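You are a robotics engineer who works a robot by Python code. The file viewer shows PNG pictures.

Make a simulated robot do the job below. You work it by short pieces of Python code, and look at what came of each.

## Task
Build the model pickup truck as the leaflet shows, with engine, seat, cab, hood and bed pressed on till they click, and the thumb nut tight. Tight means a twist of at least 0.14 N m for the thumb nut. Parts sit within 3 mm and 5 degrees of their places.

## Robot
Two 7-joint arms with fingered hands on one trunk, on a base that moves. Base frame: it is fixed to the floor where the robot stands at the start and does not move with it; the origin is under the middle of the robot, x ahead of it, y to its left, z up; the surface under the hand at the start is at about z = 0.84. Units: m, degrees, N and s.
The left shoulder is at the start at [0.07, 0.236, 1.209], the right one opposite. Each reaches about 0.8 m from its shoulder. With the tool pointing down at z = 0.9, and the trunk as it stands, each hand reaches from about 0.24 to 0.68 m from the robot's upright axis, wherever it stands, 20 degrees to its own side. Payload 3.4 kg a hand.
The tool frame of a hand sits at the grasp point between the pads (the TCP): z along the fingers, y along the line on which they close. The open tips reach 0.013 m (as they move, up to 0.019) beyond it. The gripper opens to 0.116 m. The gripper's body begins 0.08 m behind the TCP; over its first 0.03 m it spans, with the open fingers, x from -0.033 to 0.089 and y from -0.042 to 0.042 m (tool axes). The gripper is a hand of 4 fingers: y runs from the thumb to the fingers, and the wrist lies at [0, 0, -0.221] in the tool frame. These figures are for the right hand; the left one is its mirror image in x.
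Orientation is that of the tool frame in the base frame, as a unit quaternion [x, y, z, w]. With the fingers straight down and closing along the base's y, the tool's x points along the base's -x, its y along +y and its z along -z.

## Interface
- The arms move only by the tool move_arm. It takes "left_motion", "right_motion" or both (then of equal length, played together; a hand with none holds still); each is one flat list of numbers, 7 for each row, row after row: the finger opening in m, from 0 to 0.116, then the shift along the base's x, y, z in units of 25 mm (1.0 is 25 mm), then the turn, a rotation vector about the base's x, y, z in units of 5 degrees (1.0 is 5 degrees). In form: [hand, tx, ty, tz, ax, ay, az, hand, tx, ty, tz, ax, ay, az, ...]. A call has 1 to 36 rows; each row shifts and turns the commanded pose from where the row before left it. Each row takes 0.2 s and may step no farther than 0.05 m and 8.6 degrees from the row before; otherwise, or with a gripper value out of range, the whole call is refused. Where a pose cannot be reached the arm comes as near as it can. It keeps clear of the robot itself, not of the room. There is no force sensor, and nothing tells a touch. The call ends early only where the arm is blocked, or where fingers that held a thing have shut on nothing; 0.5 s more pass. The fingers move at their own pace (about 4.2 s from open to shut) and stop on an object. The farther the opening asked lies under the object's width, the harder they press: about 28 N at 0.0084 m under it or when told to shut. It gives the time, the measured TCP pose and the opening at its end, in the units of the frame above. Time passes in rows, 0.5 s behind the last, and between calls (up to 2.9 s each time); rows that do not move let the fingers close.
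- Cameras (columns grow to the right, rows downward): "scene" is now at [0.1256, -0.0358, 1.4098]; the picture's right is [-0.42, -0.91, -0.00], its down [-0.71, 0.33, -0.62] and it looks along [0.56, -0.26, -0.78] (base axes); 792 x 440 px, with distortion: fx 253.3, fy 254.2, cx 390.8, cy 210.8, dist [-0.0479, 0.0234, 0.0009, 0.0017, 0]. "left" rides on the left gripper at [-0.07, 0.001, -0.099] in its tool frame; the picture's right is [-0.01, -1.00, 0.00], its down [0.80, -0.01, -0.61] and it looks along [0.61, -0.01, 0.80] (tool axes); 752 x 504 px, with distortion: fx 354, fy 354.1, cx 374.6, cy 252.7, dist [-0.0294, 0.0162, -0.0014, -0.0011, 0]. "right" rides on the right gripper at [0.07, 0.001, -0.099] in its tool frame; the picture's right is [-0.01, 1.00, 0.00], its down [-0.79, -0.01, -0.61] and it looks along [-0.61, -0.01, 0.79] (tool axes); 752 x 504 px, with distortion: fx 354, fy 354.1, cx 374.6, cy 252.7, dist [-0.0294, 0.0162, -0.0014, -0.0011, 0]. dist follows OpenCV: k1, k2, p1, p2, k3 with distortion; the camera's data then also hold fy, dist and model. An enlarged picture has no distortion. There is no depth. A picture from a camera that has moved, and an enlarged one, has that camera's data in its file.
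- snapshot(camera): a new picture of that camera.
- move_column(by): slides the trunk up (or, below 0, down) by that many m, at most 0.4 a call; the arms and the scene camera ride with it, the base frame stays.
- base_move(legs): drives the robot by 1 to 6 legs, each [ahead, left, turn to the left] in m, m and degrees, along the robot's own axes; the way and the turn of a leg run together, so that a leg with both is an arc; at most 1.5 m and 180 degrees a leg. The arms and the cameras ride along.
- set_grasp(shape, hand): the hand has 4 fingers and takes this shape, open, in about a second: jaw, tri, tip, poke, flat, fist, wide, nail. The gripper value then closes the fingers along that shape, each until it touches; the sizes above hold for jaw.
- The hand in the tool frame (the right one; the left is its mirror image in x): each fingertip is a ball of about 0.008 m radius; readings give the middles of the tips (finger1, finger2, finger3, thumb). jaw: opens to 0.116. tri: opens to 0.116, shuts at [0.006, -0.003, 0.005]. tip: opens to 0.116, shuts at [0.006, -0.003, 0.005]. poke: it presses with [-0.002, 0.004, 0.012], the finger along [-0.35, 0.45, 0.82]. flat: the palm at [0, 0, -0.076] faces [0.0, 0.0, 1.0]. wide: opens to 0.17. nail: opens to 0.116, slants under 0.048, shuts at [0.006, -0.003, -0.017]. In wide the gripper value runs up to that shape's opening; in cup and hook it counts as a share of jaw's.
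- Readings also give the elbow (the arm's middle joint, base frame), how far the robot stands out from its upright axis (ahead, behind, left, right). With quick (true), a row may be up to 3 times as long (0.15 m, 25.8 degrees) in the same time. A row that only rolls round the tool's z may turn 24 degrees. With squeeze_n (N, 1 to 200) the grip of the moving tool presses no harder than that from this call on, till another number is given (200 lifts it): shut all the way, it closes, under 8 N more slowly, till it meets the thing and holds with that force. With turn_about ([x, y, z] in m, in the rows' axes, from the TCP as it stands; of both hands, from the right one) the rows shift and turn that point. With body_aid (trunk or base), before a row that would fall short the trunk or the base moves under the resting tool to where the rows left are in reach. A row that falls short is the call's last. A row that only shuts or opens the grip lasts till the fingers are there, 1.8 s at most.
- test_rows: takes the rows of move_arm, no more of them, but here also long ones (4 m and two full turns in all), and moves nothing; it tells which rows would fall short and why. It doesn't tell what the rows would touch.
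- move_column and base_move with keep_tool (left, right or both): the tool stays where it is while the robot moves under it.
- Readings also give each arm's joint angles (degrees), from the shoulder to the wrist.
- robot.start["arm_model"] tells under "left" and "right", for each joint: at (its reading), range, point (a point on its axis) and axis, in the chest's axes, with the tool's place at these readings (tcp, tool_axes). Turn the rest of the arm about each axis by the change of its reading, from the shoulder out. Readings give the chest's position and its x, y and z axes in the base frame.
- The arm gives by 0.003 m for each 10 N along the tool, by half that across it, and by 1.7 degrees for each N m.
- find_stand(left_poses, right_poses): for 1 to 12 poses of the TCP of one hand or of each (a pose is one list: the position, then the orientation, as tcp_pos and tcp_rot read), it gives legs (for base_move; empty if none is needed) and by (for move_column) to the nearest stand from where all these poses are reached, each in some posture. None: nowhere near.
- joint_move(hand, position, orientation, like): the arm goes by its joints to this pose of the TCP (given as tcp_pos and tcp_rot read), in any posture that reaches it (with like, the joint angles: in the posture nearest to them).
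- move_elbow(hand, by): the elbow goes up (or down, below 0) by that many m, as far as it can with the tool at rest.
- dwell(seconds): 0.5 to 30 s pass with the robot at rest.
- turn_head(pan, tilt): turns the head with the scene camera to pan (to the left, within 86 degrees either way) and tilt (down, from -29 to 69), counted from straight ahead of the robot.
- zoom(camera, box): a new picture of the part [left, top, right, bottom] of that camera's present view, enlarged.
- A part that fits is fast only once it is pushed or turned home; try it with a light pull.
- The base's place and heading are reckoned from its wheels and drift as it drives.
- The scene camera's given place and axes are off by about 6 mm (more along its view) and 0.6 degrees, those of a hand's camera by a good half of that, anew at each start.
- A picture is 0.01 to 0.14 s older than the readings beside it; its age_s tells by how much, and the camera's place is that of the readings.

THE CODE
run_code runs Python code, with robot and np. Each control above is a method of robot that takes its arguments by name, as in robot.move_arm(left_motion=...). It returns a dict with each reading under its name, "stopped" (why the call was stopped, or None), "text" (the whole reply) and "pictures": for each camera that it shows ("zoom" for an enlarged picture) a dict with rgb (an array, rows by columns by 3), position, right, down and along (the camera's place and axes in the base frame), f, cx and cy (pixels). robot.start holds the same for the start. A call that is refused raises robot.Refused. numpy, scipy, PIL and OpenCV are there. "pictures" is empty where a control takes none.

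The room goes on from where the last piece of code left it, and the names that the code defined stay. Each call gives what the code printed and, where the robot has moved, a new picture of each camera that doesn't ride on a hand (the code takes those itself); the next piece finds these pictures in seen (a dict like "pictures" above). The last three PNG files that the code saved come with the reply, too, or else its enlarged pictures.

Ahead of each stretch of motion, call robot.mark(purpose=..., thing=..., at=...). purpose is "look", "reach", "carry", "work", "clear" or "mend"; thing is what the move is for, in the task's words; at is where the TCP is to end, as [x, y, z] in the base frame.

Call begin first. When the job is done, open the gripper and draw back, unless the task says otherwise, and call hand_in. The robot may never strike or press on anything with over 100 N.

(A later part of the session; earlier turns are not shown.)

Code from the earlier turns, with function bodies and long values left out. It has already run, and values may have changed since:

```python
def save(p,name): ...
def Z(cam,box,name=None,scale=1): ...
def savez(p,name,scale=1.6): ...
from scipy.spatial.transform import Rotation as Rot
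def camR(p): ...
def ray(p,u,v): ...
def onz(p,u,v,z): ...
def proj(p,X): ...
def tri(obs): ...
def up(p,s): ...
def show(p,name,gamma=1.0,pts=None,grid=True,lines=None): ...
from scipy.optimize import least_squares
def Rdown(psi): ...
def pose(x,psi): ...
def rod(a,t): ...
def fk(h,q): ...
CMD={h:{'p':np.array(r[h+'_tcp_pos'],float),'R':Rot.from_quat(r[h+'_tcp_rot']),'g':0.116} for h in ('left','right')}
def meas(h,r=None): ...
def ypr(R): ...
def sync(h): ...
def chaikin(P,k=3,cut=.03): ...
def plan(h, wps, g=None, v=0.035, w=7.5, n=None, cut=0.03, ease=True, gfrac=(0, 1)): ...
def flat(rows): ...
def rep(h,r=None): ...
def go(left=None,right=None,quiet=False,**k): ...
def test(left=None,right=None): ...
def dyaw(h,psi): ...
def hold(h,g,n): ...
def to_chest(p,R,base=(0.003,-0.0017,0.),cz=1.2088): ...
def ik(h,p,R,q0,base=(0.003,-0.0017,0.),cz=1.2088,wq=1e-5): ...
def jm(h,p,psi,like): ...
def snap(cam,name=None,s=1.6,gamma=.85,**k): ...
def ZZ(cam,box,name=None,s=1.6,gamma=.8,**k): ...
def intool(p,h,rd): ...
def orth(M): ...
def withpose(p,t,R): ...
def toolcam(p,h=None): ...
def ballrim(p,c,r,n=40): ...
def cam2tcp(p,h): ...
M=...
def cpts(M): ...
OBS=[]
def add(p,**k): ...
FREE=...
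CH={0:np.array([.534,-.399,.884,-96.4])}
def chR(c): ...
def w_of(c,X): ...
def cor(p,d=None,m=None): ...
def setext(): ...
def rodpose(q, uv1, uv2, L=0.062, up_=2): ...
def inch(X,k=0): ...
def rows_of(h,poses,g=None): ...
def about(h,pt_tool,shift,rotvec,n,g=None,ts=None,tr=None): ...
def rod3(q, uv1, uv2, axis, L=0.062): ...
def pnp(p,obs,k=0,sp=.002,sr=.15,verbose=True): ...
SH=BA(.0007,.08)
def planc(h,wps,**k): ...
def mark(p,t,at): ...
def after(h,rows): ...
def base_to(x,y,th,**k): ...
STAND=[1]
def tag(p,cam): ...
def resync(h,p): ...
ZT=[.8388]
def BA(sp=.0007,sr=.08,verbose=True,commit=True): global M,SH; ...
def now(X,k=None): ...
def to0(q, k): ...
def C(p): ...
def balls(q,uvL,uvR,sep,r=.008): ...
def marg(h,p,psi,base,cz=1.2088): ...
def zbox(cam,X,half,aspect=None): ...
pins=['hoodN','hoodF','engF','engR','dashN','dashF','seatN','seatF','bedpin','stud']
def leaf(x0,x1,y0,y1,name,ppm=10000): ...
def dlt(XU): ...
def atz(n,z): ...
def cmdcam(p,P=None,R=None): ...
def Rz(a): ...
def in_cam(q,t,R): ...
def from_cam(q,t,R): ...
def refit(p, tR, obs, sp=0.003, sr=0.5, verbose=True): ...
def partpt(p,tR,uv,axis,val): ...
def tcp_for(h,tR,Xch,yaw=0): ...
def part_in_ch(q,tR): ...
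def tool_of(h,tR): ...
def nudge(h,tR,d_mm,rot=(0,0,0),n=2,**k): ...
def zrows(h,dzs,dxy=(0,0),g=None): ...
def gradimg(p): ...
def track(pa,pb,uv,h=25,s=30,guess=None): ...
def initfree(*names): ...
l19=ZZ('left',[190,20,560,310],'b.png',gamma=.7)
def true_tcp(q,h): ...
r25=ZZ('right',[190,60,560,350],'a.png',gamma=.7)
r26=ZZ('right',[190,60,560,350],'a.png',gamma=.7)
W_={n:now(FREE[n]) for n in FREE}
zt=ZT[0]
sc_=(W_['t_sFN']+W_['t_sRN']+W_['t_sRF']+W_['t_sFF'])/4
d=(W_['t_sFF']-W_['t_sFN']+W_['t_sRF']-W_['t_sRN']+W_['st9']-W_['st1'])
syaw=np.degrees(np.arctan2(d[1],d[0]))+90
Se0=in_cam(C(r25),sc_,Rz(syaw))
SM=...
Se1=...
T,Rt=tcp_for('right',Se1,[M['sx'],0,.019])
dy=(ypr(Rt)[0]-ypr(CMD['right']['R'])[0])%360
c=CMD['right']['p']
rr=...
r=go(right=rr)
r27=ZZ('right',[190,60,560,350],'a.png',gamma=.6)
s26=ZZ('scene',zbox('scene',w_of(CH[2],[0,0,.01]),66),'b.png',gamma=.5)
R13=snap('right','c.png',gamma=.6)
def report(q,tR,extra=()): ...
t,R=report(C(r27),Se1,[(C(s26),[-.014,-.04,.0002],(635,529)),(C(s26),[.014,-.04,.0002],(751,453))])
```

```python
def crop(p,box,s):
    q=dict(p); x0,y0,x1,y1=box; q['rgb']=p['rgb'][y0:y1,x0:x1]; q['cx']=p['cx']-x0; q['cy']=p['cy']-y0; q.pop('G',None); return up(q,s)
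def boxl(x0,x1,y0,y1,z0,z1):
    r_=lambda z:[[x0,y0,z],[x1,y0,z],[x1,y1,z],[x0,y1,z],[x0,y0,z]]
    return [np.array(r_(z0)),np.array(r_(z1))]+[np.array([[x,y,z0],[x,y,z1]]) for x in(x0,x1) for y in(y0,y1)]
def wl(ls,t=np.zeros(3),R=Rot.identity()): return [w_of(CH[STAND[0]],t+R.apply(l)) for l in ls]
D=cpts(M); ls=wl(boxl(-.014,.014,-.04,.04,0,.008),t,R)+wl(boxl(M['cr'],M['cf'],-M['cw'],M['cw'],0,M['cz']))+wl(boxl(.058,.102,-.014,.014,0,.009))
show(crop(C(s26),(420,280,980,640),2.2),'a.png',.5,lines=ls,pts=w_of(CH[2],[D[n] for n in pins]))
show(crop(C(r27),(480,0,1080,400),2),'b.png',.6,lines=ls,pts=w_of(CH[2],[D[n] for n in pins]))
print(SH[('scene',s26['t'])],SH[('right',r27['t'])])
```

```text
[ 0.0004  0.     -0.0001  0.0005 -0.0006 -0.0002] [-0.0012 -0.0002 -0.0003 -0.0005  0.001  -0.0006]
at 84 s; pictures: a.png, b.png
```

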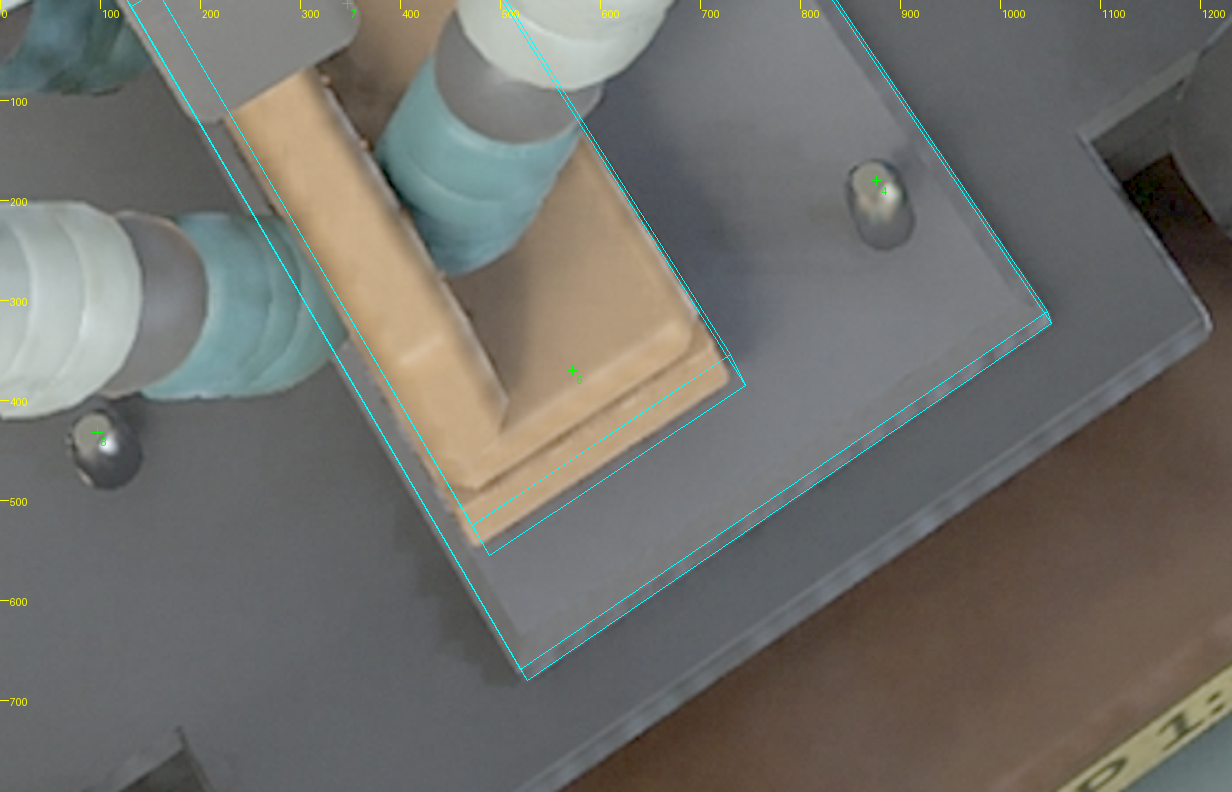

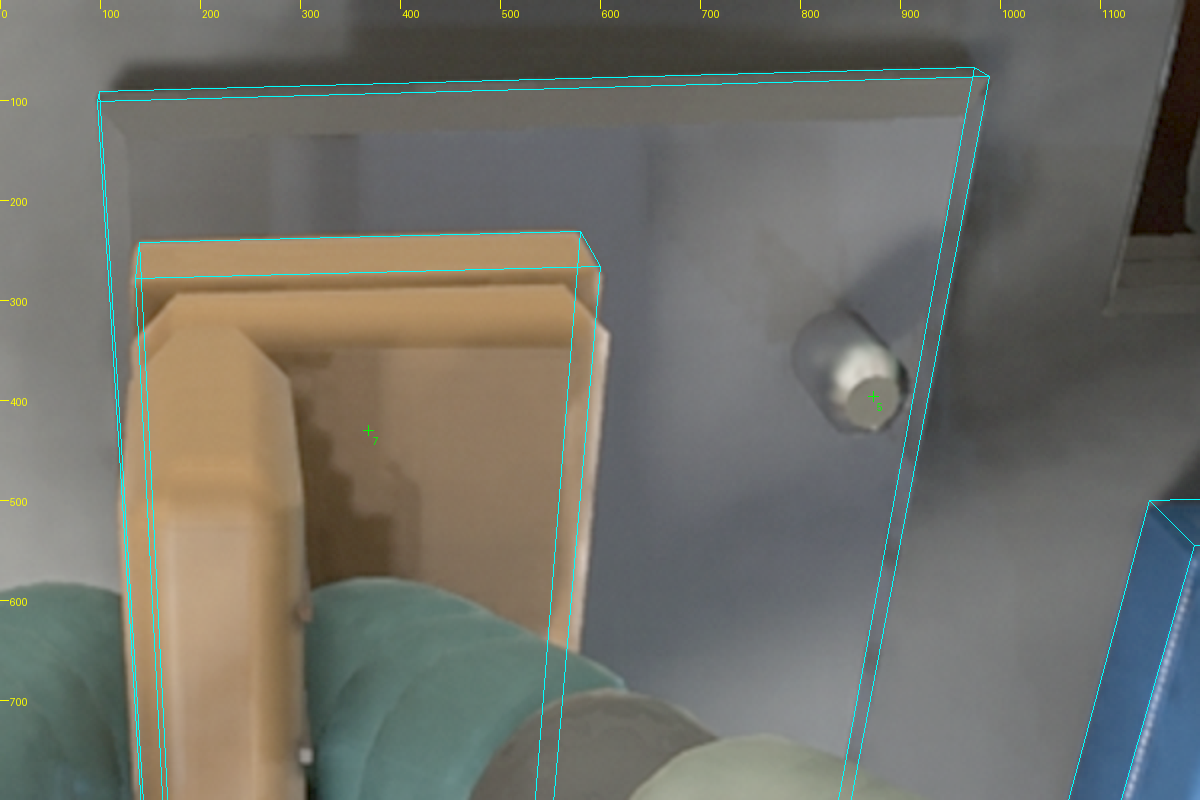

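```python
OBS[:]=[o for o in OBS if not(o[0] is r27 and o[1].startswith('cf'))]
BA(verbose=False); print({k:round(M[k]*1e3,2) for k in('cr','cf','cw','cz','sx','sz','dz')})
def joint(t,R,obs,sp=.003,sr=1.5):
    g=lambda d:(t+d[:3],Rot.from_rotvec(d[3:])*R)
    def f(d):
        a,b=g(d); return np.r_[np.ravel([proj(q,w_of(CH[STAND[0]],a+b.apply(X)))[0]-uv for q,X,uv in obs])/1.2,d[:3]/sp,d[3:]/np.radians(sr)]
    s=least_squares(f,np.zeros(6),x_scale=1e-3); a,b=g(s.x); sd=np.sqrt(np.diag(np.linalg.inv(s.jac.T@s.jac)))
    print('joint',(a*1e3).round(2),'ypr',b.as_euler('zyx',degrees=True).round(2),'sd',(sd[:3]*1e3).round(2),np.degrees(sd[3:][::-1]).round(2),'res',(s.fun[:-6]*1.2).round(1)); return a,b
q=C(r27); qs=C(s26); t,R=report(q,Se1)
so=lambda q:[(q,SM['RN'],(550,122)),(q,SM['FN'],(770,116)),(q,SM['st1'],(631,305)),(q,SM['end'],(599,768)),(q,SM['st4'],(632,498))]
t,R=joint(t,R,so(q)+[(qs,[-.014,-.04,.0002],(635.5,528.5)),(qs,[.014,-.04,.0002],(751,452.5))])
```

```text
cost 159.0 rms px 0.96 n 252 table 0.8381865214062514
{'cr': np.float64(-22.58), 'cf': np.float64(38.09), 'cw': np.float64(44.85), 'cz': np.float64(4.11), 'sx': np.float64(-4.18), 'sz': np.float64(11.46), 'dz': np.float64(15.55)}
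part [-5.46  0.06 18.39] yaw,pitch,roll [-0.09  0.24 -0.06]
joint [-5.87  0.58 19.27] ypr [-0.5   0.72  0.29] sd [0.09 0.12 0.17] [0.11 0.17 0.19] res [-2.2 -2.2  1.  -1.2  1.2 -0.5 -1.4  2.5 -0.5  0.5  1.7  1.4  3.   1.5]
at 84 s; pictures: none, as the robot has not moved
```

```python
r=go(right=nudge('right',Se1,[1.7,-.5,-5.6],(0,-.5,.4),2,ts=.5))
SB=zbox('scene',w_of(CH[2],[0,0,.01]),66)
r28=ZZ('right',[190,60,560,350],'a.png',gamma=.6); s27=ZZ('scene',SB,'b.png',gamma=.5); R14=snap('right')
def retrack(ref,new,names,h=22,s=40,verbose=True):
    out={}
    for p,n,u,v in OBS:
        if p is ref and n in names:
            X=w_of(CH[STAND[0]],cpts(M)[n]); g=proj(cor(new,SH.get((ref['cam'],ref['t']))),X)[0]
            uv,sc=track(ref,new,(u,v),h,s,g)
            if verbose: print(n,uv.round(1),round(sc,2),end='; ')
            if sc>.55: out[n]=uv
    return out
def pnpm(l,sp=.002,sr=.12):
    D=cpts(M); k=STAND[0]
    def f(d): return np.r_[np.concatenate([(proj(cor(p,d),np.array([w_of(CH[k],D[n] if isinstance(n,str) else n) for n in o]))-np.array(list(o.values()),float)).ravel() for p,o in l])/1.2,d[:3]/sp,d[3:]/np.radians(sr)]
    s=least_squares(f,np.zeros(6),x_scale=1e-3); print('\npnp',(s.x[:3]*1e3).round(2),np.degrees(s.x[3:]).round(2),'res',(s.fun[:-6]*1.2).round(1)); return [cor(p,s.x) for p,_ in l]
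q=pnpm([(r28,retrack(r27,r28,['dashF'])),(R14,retrack(R13,R14,['plRF','plFF']))])[0]
qs=pnpm([(s27,retrack(s26,s27,pins))])[0]
a=track(s26,s27,(635.5,528.5),20); b=track(s26,s27,(751,452.5),20); print(a,b,track(r27,r28,(770,130),30))
t,R=report(q,Se1); t,R=joint(t,R,so(q)+[(qs,[-.014,-.04,.0002],a[0]),(qs,[.014,-.04,.0002],b[0])])
```

```text
right t 84.3 pos [ 0.538  -0.3919  0.9314] err mm [2.5 1.7 1.3] ypr [172.55  -0.3   -0.71] cmd [172.54  -0.26  -0.69] w 0.0095 q [77.3, 14.3, -87.0, 99.6, -102.7, 92.4, -17.2]
dashF [909.7 213.8] 0.93; plRF [417.2  83.1] 0.97; plFF [873.6  74.1] 0.94; 
pnp [-1.58  0.08 -0.39] [-0.01  0.02 -0.02] res [-0.4 -0.7 -0.2  0.2  0.8  1.1]
stud [203.6 578.1] 0.9; bedpin [465.7 476.8] 0.47; dashN [819.9 364.6] 0.94; hoodN [1115.   129.2] 0.96; hoodF [1046.8   45.3] 0.93; 
pnp [ 0.96 -0.09 -0.55] [ 0.06 -0.02 -0.08] res [-0.3 -0.7  0.6  0.4 -0.4  0.5  0.1 -0.1]
(array([649.8044, 529.9585]), 0.750947117805481) (array([763.67  , 453.4228]), 0.9640825986862183) (array([769.9283, 130.0594]), 0.9750856757164001)
part [-3.37  0.27 14.16] yaw,pitch,roll [ 0.37 -0.53  0.03]
joint [-3.85  0.98 15.38] ypr [-0.07  0.01  0.38] sd [0.09 0.12 0.17] [0.11 0.17 0.19] res [-2.6 -3.1  1.3 -2.   1.3 -0.8 -1.7  3.6 -0.5  1.   2.6  2.4  3.6  2.2]
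at 84 s; pictures: scene, a.png, b.png
```

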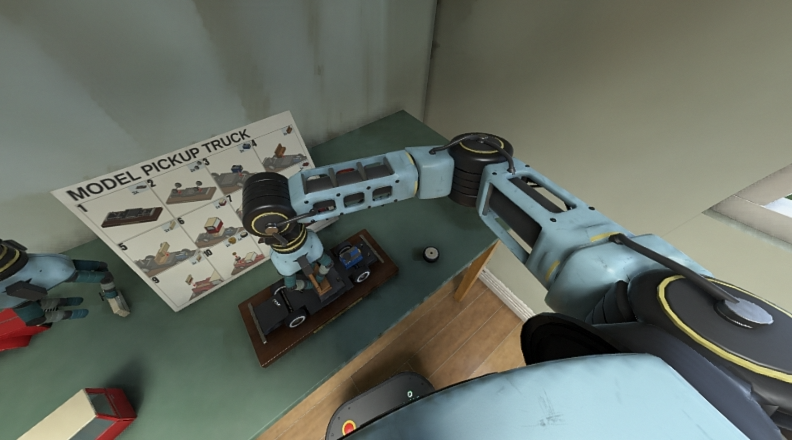

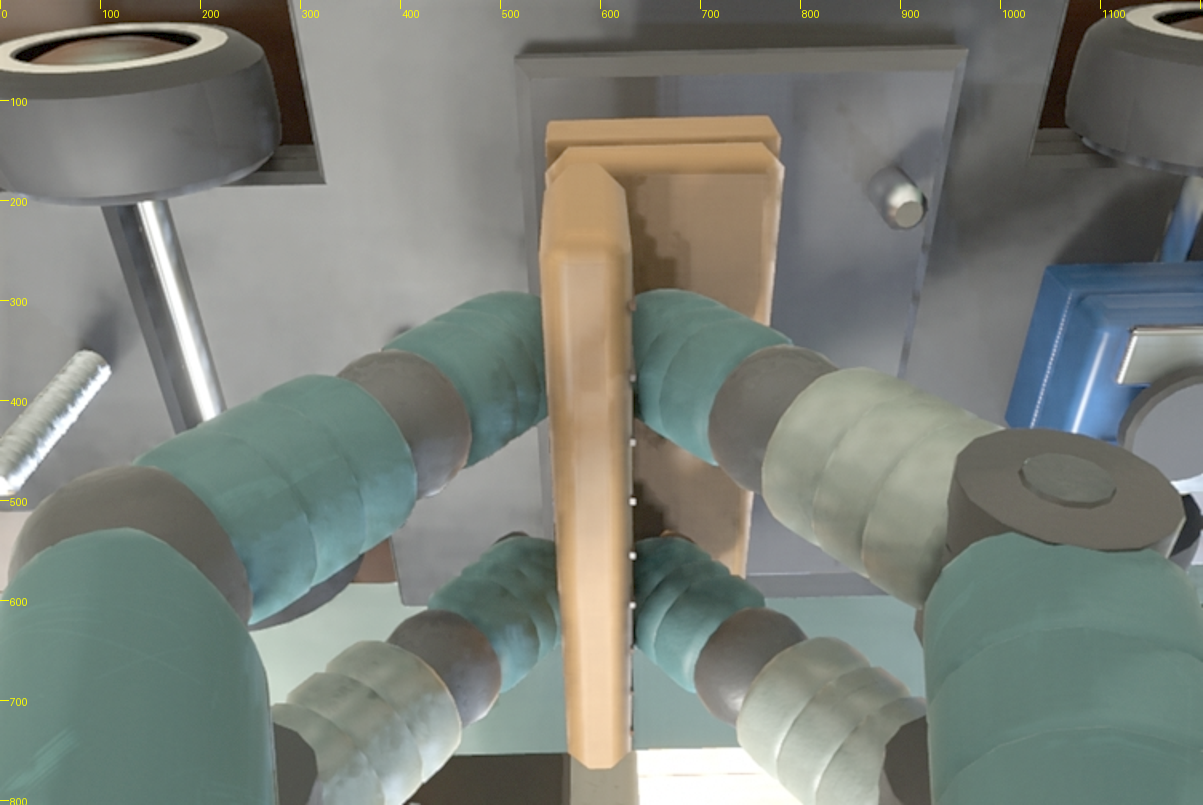

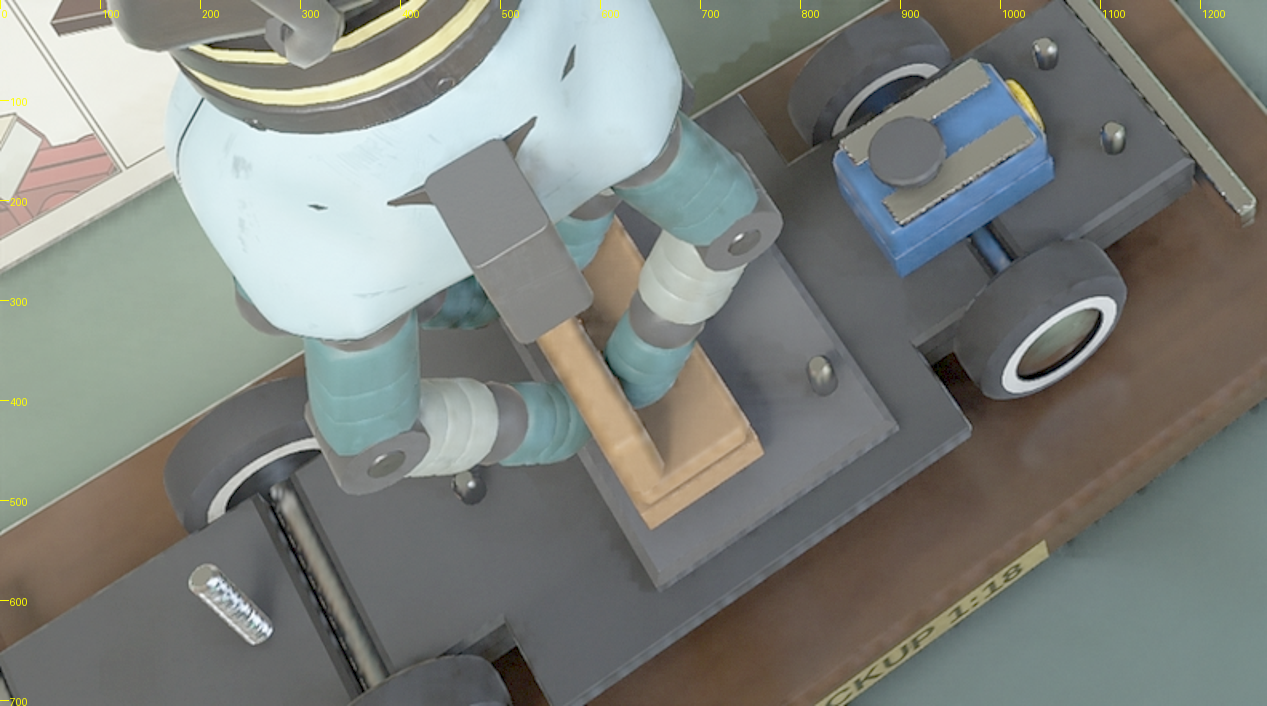

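```python
z_home=CMD['right']['p'][2]-.0093
mark('work','seat',CMD['right']['p']-[0,0,.0093])
r=go(right=zrows('right',[-1.5,-4,-6.5,-9,-11.5,-13.5,-15.5],(-.4,-.7))); print(r['right_fingertips'])
r29=ZZ('right',[190,60,560,350],'a.png',gamma=.6); s28=ZZ('scene',SB,'b.png',gamma=.5); R15=snap('right')
def seatcheck(rz,Rs,sz):
    q=pnpm([(rz,retrack(r27,rz,['dashF'])),(Rs,retrack(R13,Rs,['plRF','plFF']))])[0]
    qs=pnpm([(sz,retrack(s26,sz,pins))])[0]
    a=track(s26,sz,(635.5,528.5),20); b=track(s26,sz,(751,452.5),20)
    ob=[(q,X,track(r27,rz,uv,20)[0]) for _,X,uv in so(q)]; print([o[2].round(1) for o in ob],a,b)
    t,R=report(q,Se1); return joint(t,R,ob+[(qs,[-.014,-.04,.0002],a[0]),(qs,[.014,-.04,.0002],b[0])])
t,R=seatcheck(r29,R15,s28)
```

```text
right t 86.0 pos [ 0.5376 -0.3919  0.9198] err mm [2.8 1.2 5.2] ypr [172.55  -0.3   -0.71] cmd [172.54  -0.26  -0.69] w 0.0096 q [76.4, 14.3, -88.0, 99.1, -103.9, 91.2, -17.5]
[[0.019, 0.0071, 0.0037], [-0.0189, 0.0069, 0.0026], [-0.0192, -0.0108, 0.0042], [0.0186, -0.0111, 0.0031]]
dashF [937.3 237.1] 0.78; plRF [405.   86.1] 0.97; plFF [896.7  76.8] 0.92; 
pnp [-1.59  0.4  -0.17] [-0.03  0.01 -0.05] res [-0.9 -0.7 -0.   0.   1.5  1.2]
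stud [204.3 575.1] 0.89; bedpin [493.7 500.7] 0.39; dashN [819.2 361.9] 0.93; hoodN [1113.8  127.8] 0.96; hoodF [1045.8   44.2] 0.94; 
pnp [ 0.96 -0.1  -0.51] [ 0.05 -0.03 -0.08] res [-0.2 -0.9  0.6  0.8 -0.5  0.4  0.1 -0.2]
[array([549.3, 122.8]), array([769.1, 117.1]), array([629.3, 305.7]), array([598.5, 770. ]), array([630.5, 498.2])] (array([661.1768, 548.3472]), 0.7380338907241821) (array([772.471 , 473.3239]), 0.9058600664138794)
part [-3.62 -0.64  3.26] yaw,pitch,roll [ 0.43 -0.44  0.04]
joint [-4.16 -0.02  4.7 ] ypr [ 0.05 -0.02  0.2 ] sd [0.1  0.12 0.17] [0.11 0.17 0.18] res [-2.7 -2.9  1.5 -2.2  1.3 -1.3 -1.9  3.3 -0.2  1.6  2.5  3.   3.9  1.9]
at 86 s; pictures: scene, a.png, b.png
```

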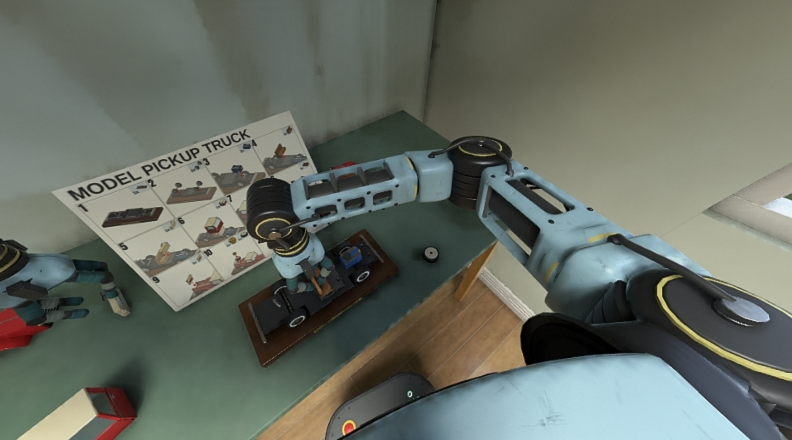

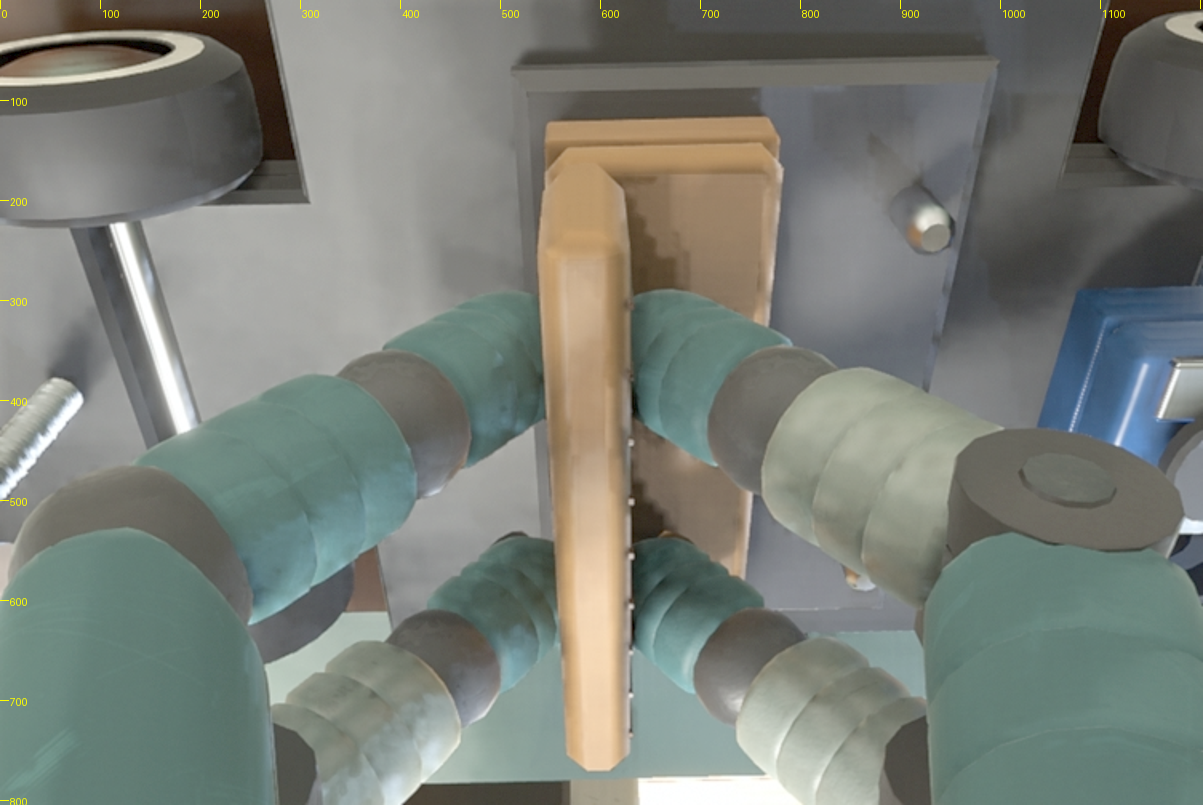

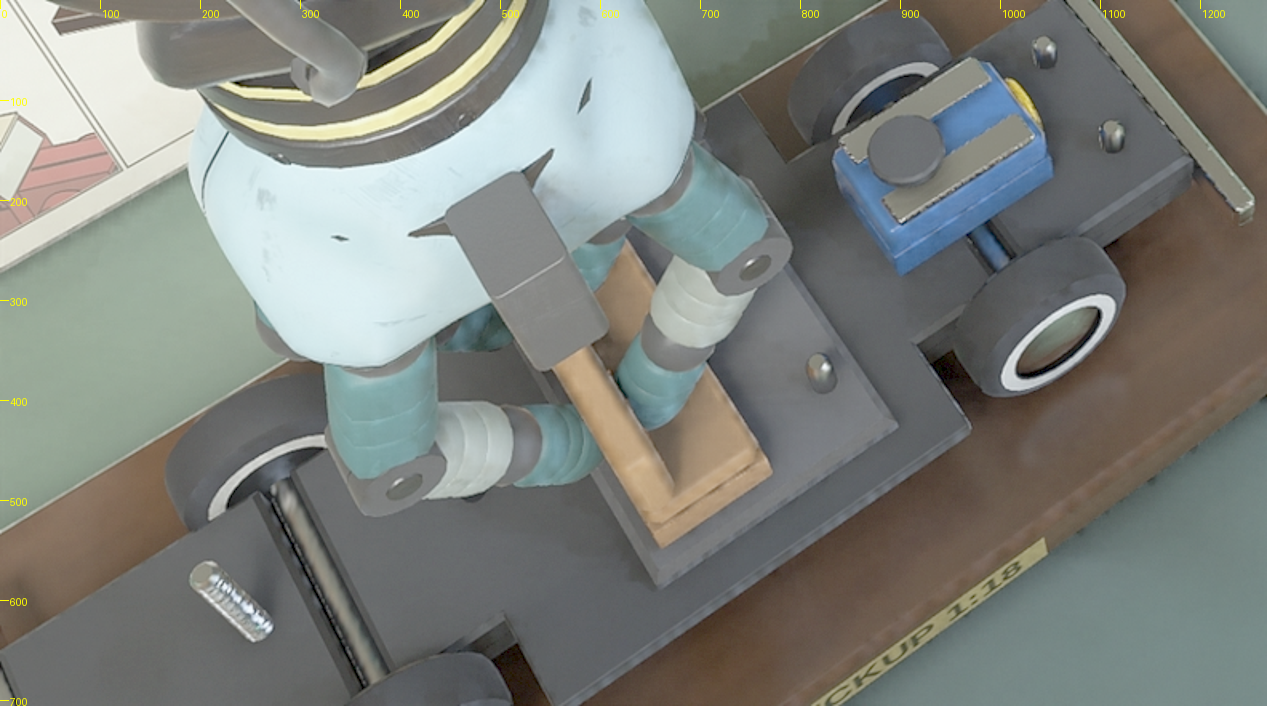

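```python
z_home-=.0015
def zabs(h,zs,**k): return zrows(h,np.array(zs)-(CMD[h]['p'][2]-z_home)*1e3,**k)
def rel(ref,new,pa,pb,h=25):
    a=np.array([track(ref,new,uv,h)[0]-uv for uv in pa]); b=np.array([track(ref,new,uv,h)[0]-uv for uv in pb]); print('part',a.round(1).tolist(),'chassis',b.round(1).tolist(),'diff',(a.mean(0)-b.mean(0)).round(2))
r=go(right=zabs('right',[-6.5,-8]))
r30=ZZ('right',[190,60,560,350]); s29=ZZ('scene',SB)
rel(s28,s29,[(661,548),(772,473)],[(819,370),(897,428)],20); rel(r29,r30,[(549,123),(769,117)],[(937,230),(998,60),(513,68)])
r=go(right=zabs('right',[-4,-1,.5,1.4]))
r31=ZZ('right',[190,60,560,350],'a.png',gamma=.6); s30=ZZ('scene',SB)
rel(s28,s30,[(661,548),(772,473)],[(819,370),(897,428)],20); rel(r29,r31,[(549,123),(769,117)],[(937,230),(998,60),(513,68)])
```

```text
right t 86.6 pos [ 0.5376 -0.3919  0.9197] err mm [2.8 1.2 8.4] ypr [172.77  -0.18  -0.81] cmd [172.54  -0.26  -0.69] w 0.0095 q [76.4, 14.0, -88.0, 98.7, -103.9, 91.2, -17.7]
part [[-3.8, -2.1], [-4.0, -1.8]] chassis [[-3.6, -1.6], [-3.9, -2.2]] diff [-0.17 -0.02]
part [[-0.4, 0.6], [0.1, 0.6]] chassis [[0.0, 0.5], [-0.0, 0.4], [-0.4, 0.4]] diff [-0.03  0.14]
right t 87.5 pos [ 0.5377 -0.3918  0.9199] err mm [ 2.9  1.3 -0.8] ypr [172.78   0.05  -0.8 ] cmd [172.54  -0.26  -0.69] w 0.0095 q [76.5, 14.1, -87.9, 99.1, -103.7, 91.4, -17.4]
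part [[-2.4, 2.3], [-2.3, 2.3]] chassis [[-1.9, 1.9], [-1.3, 1.6]] diff [-0.76  0.56]
part [[0.7, -0.1], [0.5, 0.0]] chassis [[0.6, -0.1], [0.9, -0.1], [0.6, -0.2]] diff [-0.06  0.08]
at 88 s; pictures: scene, a.png
```

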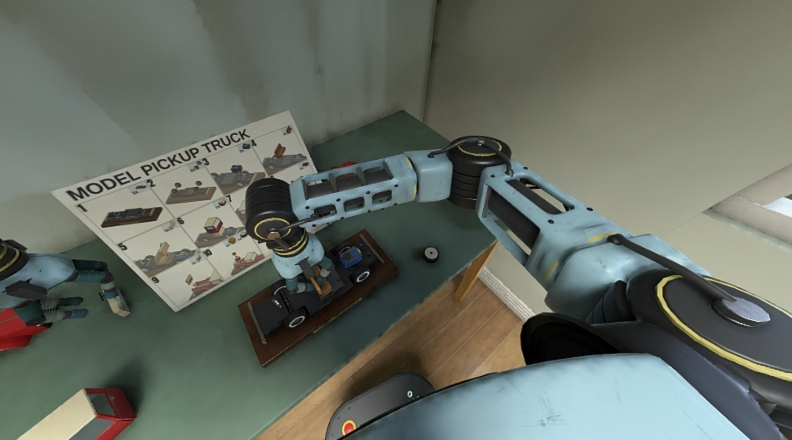

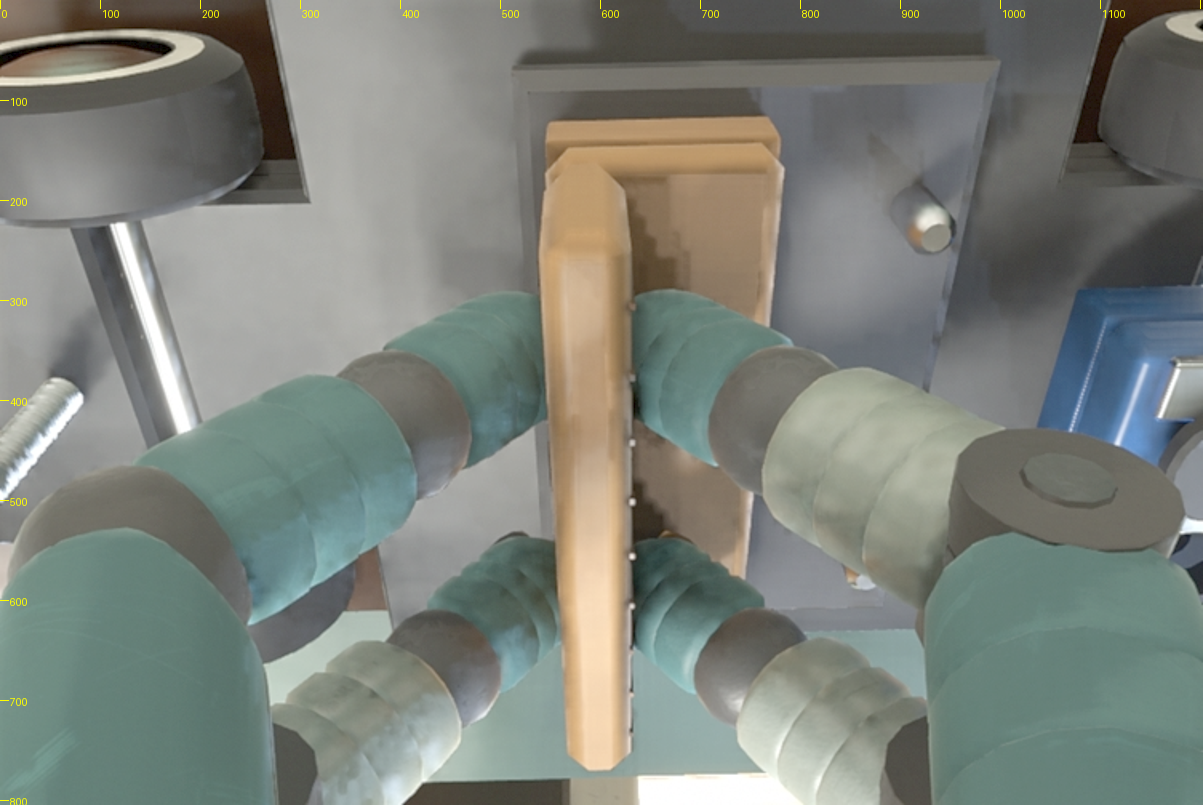

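```python
l20=ZZ('left',[190,20,560,310]); print(track(l19,l20,(596,50),45))
W_={n:now(FREE[n]) for n in FREE}; zt=ZT[0]
d=W_['t_dRF']-W_['t_dRN']+W_['t_dFF']-W_['t_dFN']; dyaw_=np.degrees(np.arctan2(d[1],d[0]))-90; dc_=(W_['t_dRF']+W_['t_dFN']+W_['t_dFF']+W_['t_dRN'])/4; dc_[2]=zt
tp,tR_=true_tcp(C(l19),'left'); Td=dc_+Rz(dyaw_).apply([0,-.017,.023+.005]); print((Td-tp)*1e3,ypr(tR_),dyaw_+90)
T=CMD['left']['p']+Td-tp
PK=np.array([.50,-.68,1.0])
mark('clear','seat',PK)
pre=np.array([[.020,0,0,-.05,0,0,0]]+[[.020,0,0,0,0,0,0]]*3+[[.020,0,0,.3,0,0,0],[.020,0,0,.9,0,0,0]])
with after('right',pre):
    c=CMD['right']['p']; rr=planc('right',[(c+[0,-.01,.04],-5),(PK,-89),Rdown(83.3)],g=.09,w=8.2)
rr=np.vstack([pre,rr]); r=go(right=rr)
mark('reach','dashboard',T)
r=go(left=planc('left',[(T+[0,0,.022],0),(T,0)],v=.02))
l21=ZZ('left',[190,20,560,310],'a.png',gamma=.7); R16=snap('right','b.png',gamma=.6); s31=ZZ('scene',SB,'c.png',gamma=.5)
```

```text
(array([596.9198,  53.0959]), 0.8682217001914978)
[ -1.9933  -1.4267 -45.0511] [ 5.914   0.0863 -0.2534] 5.637012110387445
right t 92.8 pos [ 0.5023 -0.6788  1.0007] err mm [2.3 1.2 0.7] ypr [83.68  0.41 -0.06] cmd [83.3  0.  -0. ] w 0.0897 q [77.7, 59.6, -72.7, 107.6, -93.9, 98.4, 33.7]
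left t 94.3 pos [ 0.8099 -0.0509  0.8666] err mm [0.8 0.8 0.7] ypr [ 5.62  0.33 -0.36] cmd [ 5.64  0.   -0.  ] w 0.0297 q [71.8, 55.7, -83.4, 62.9, -94.9, 77.7, -57.7]
at 94 s; pictures: scene, a.png, b.png, c.png
```

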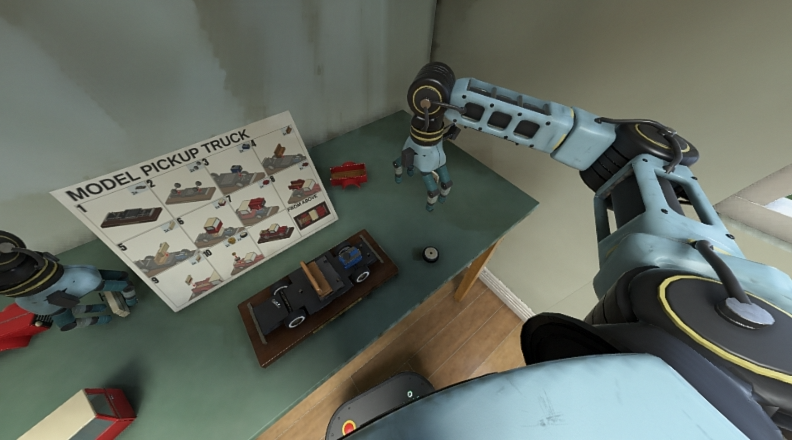

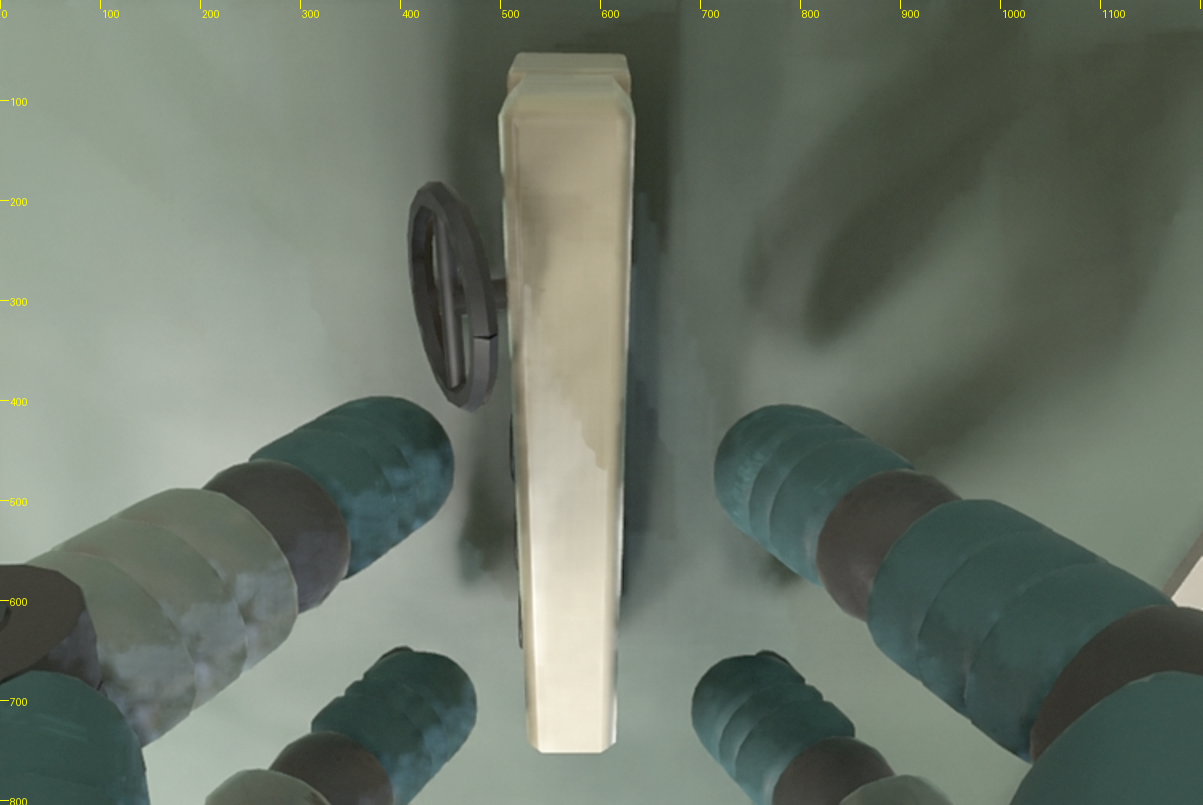

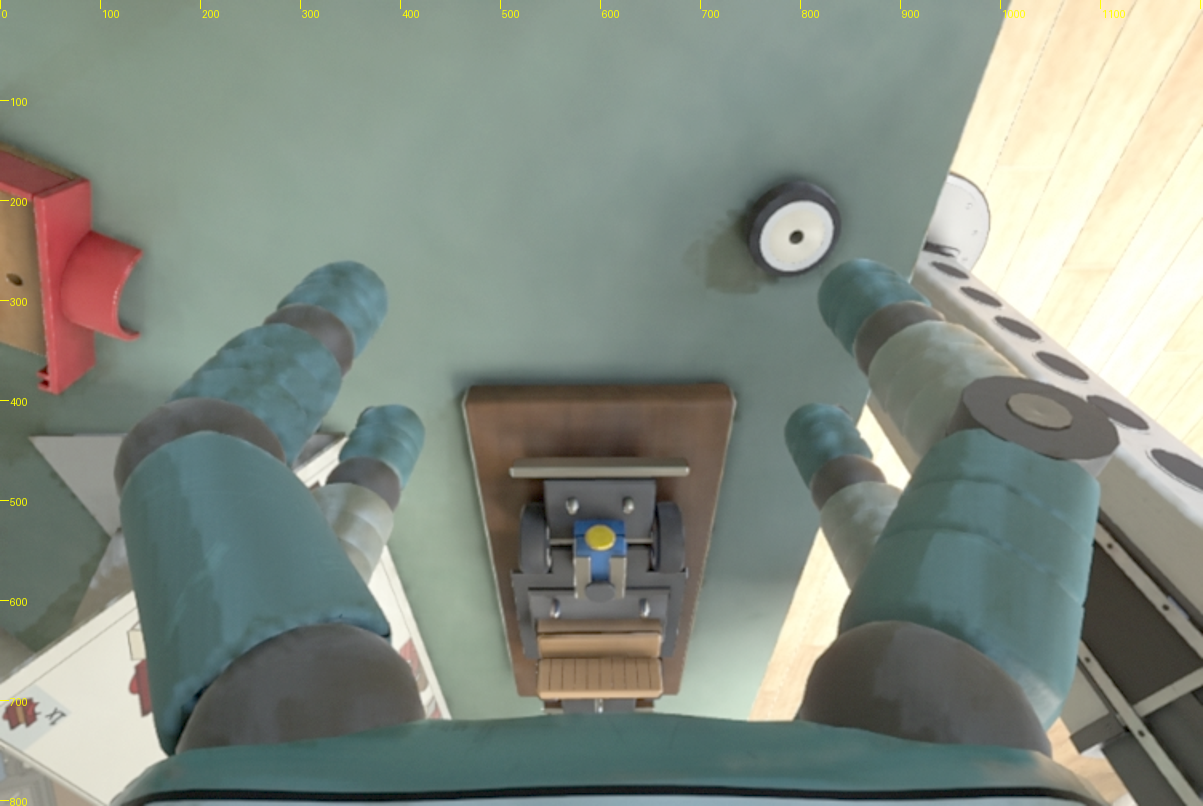

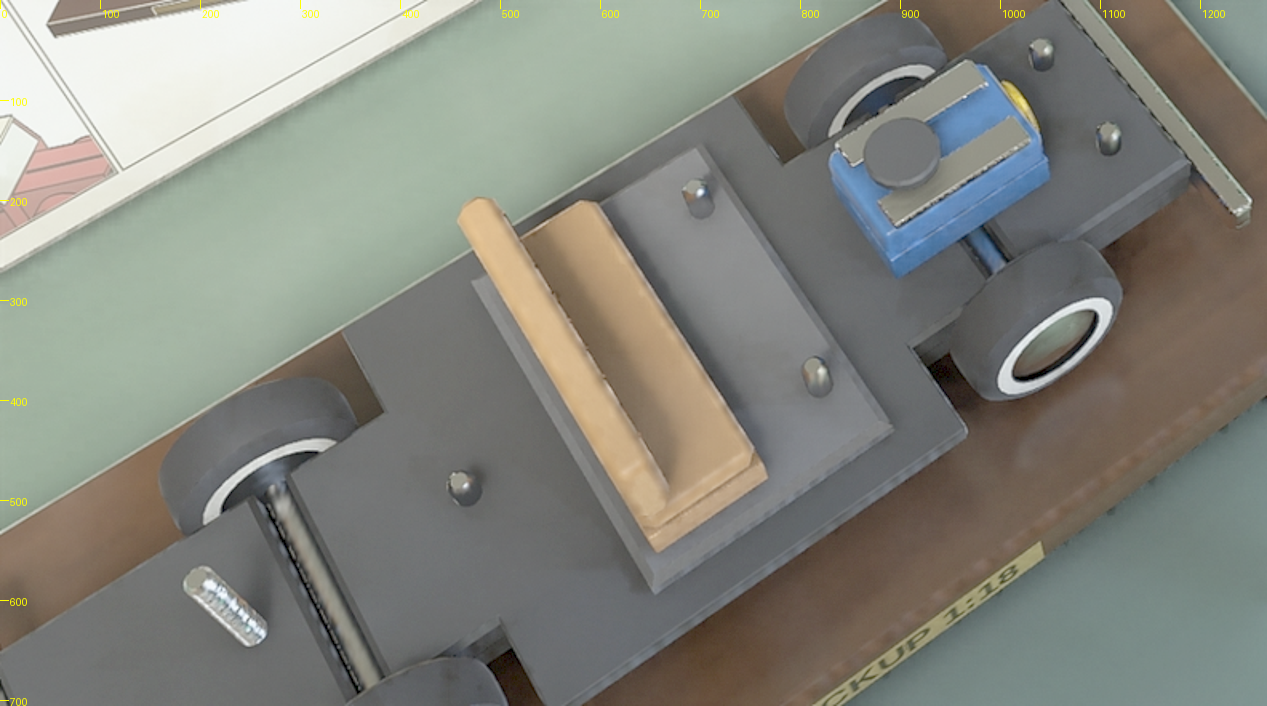

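```python
r32=ZZ('right',[290,300,470,445],'a.png',gamma=.6)
add(l21,t_dRF=(516,53),t_dFF=(625,55)); BA(verbose=False)
W_={n:now(FREE[n]) for n in FREE}; zt=ZT[0]
d=W_['t_dRF']-W_['t_dRN']+W_['t_dFF']-W_['t_dFN']; dyaw_=np.degrees(np.arctan2(d[1],d[0]))-90; dc_=(W_['t_dRF']+W_['t_dFN']+W_['t_dFF']+W_['t_dRN'])/4; dc_[2]=zt
tp,tR_=true_tcp(C(l21),'left')
for x in(-.019,.019): print(Rz(dyaw_).inv().apply(tp+tR_.apply([x,0,.005])-dc_)*1e3)
D0=in_cam(C(l21),dc_,Rz(dyaw_)); print('near end top',partpt(l21,D0,(571,752),2,.030)*1e3,'wheel',partpt(l21,D0,(470,412),2,.027)*1e3)
```

```text
cost 160.8 rms px 0.96 n 254 table 0.8382277430984534
[ 1.7059  1.045  22.4108]
[  1.8641 -36.9544  22.5454]
near end top [  0.4659 -36.3075  30.    ] wheel [-10.2464  10.334   27.    ]
at 94 s; pictures: a.png
```

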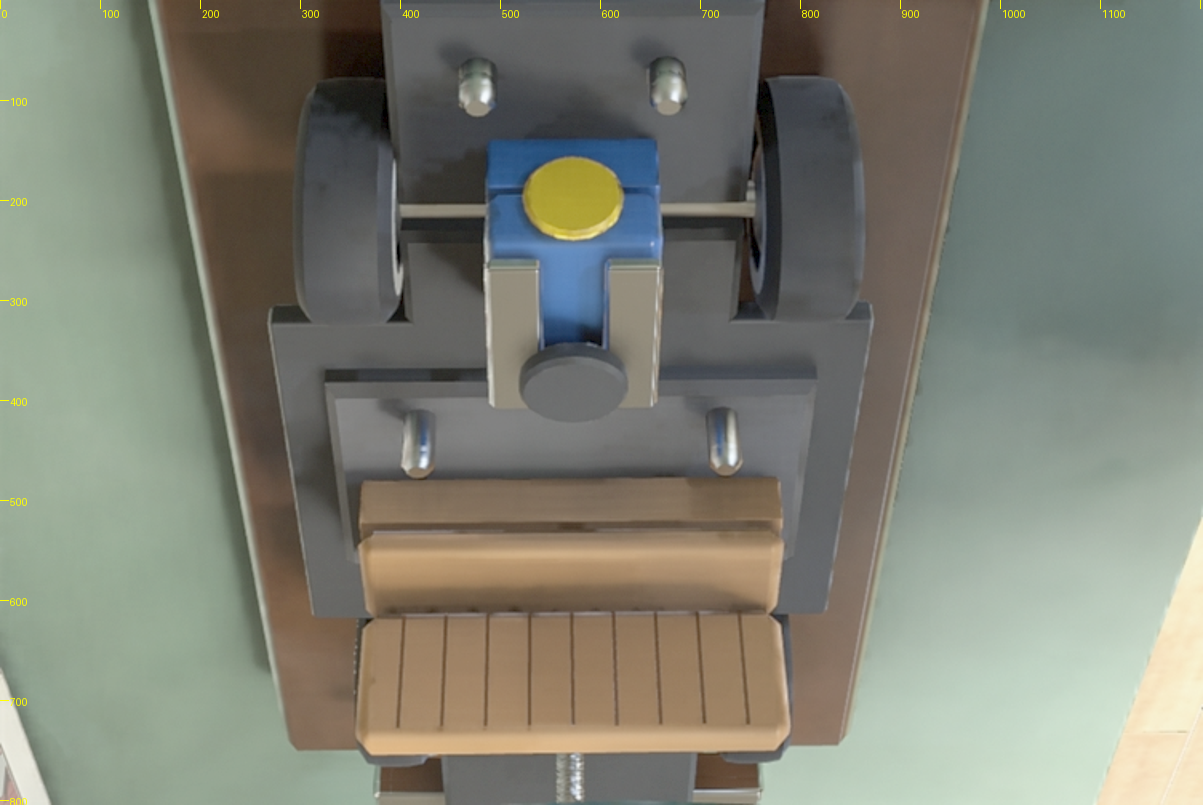

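```python
add(r32,hoodF=(477,107),hoodN=(669,105),dashF=(417,473),dashN=(726,470)); BA(verbose=False)
CHp=lambda q:in_cam(q,CH[STAND[0]][:3],chR(CH[STAND[0]]))
def chpt(q,uv,axis,val): return (partpt(q,CHp(q),uv,axis,val)*1e3).round(2)
print('seat bottom',chpt(C(r32),(361,481),0,.00985),chpt(C(r32),(780,477),0,.00985),'floor top',chpt(C(r32),(339,398),0,.0361),'engine',chpt(C(r32),(489,140),0,.1018))
d=Rz(dyaw_).apply([-.0018,.0008,0]); c=CMD['left']['p']
r=go(left=np.vstack([rows_of('left',[(c+d,CMD['left']['R'])],g=.004),hold('left',.004,1)])); print(r['left_fingertips'])
l22=ZZ('left',[190,20,560,310],'a.png',gamma=.7)
```

```text
cost 165.5 rms px 0.96 n 258 table 0.8385247826472436
seat bottom [ 9.85 40.06  5.04] [  9.85 -40.25   4.89] floor top [36.1  42.52  4.43] engine [101.8   13.72   0.12]
left t 95.3 pos [ 0.8113 -0.049   0.8675] err mm [1.6 0.8 1.6] ypr [ 5.73  0.21 -0.35] cmd [ 5.64  0.   -0.  ] w 0.0087 q [71.8, 55.8, -83.3, 62.6, -94.8, 77.7, -58.1]
[[-0.0188, 0.0133, 0.0057], [0.0193, 0.0118, 0.0051], [0.0188, -0.0138, 0.0048], [-0.0173, -0.0131, 0.005]]
at 95 s; pictures: scene, a.png
```

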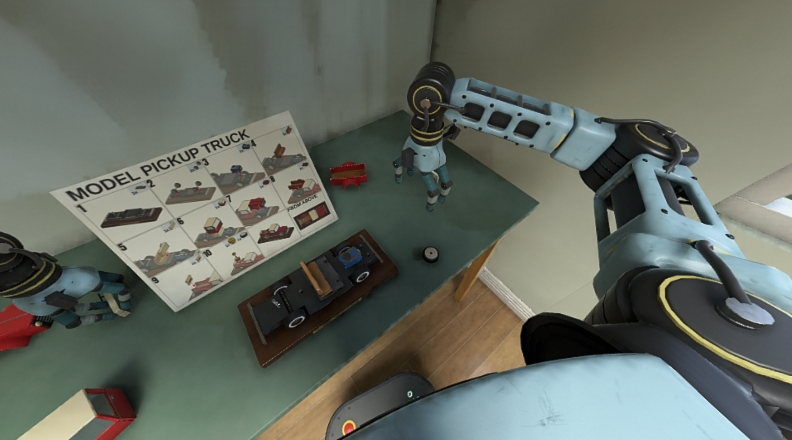

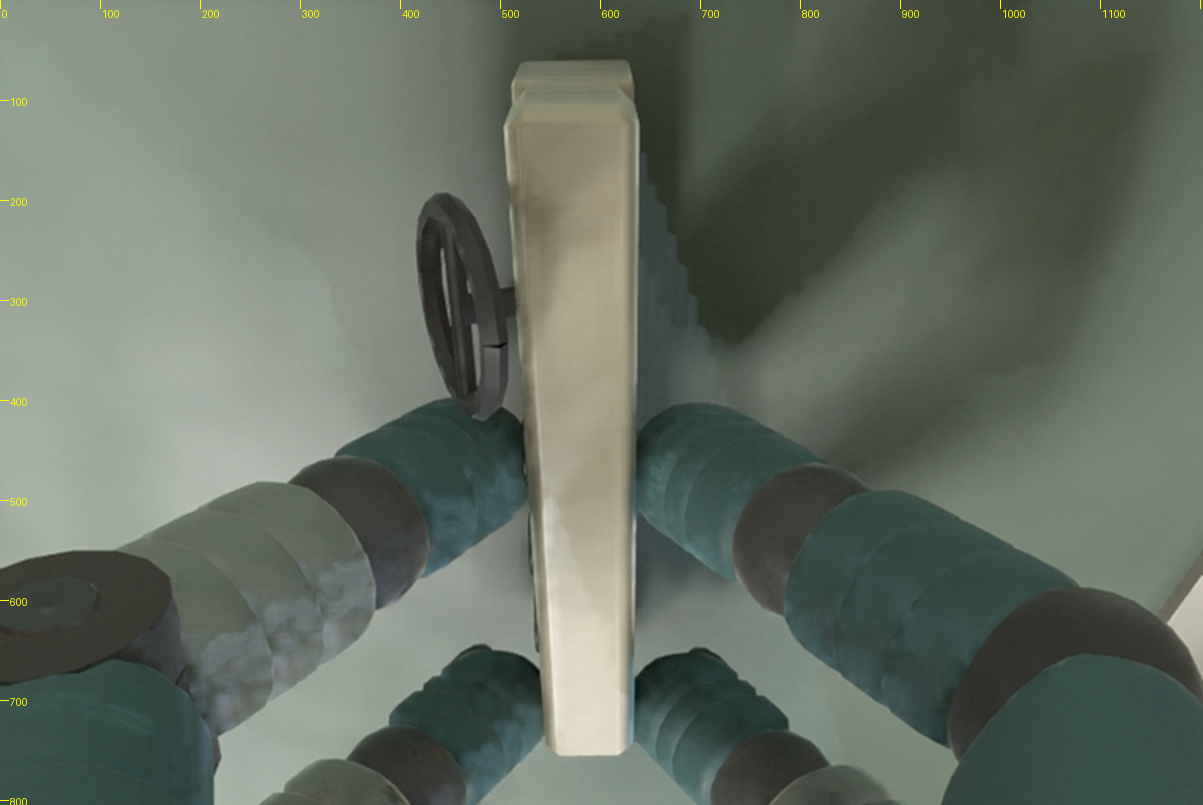

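```python
r33=ZZ('right',[312,340,437,424],'a.png',gamma=.6)
c1=crop(C(s31),(600,380,920,620),3.5); show(c1,'b.png',.6)
```

```text
at 95 s; pictures: a.png, b.png
```

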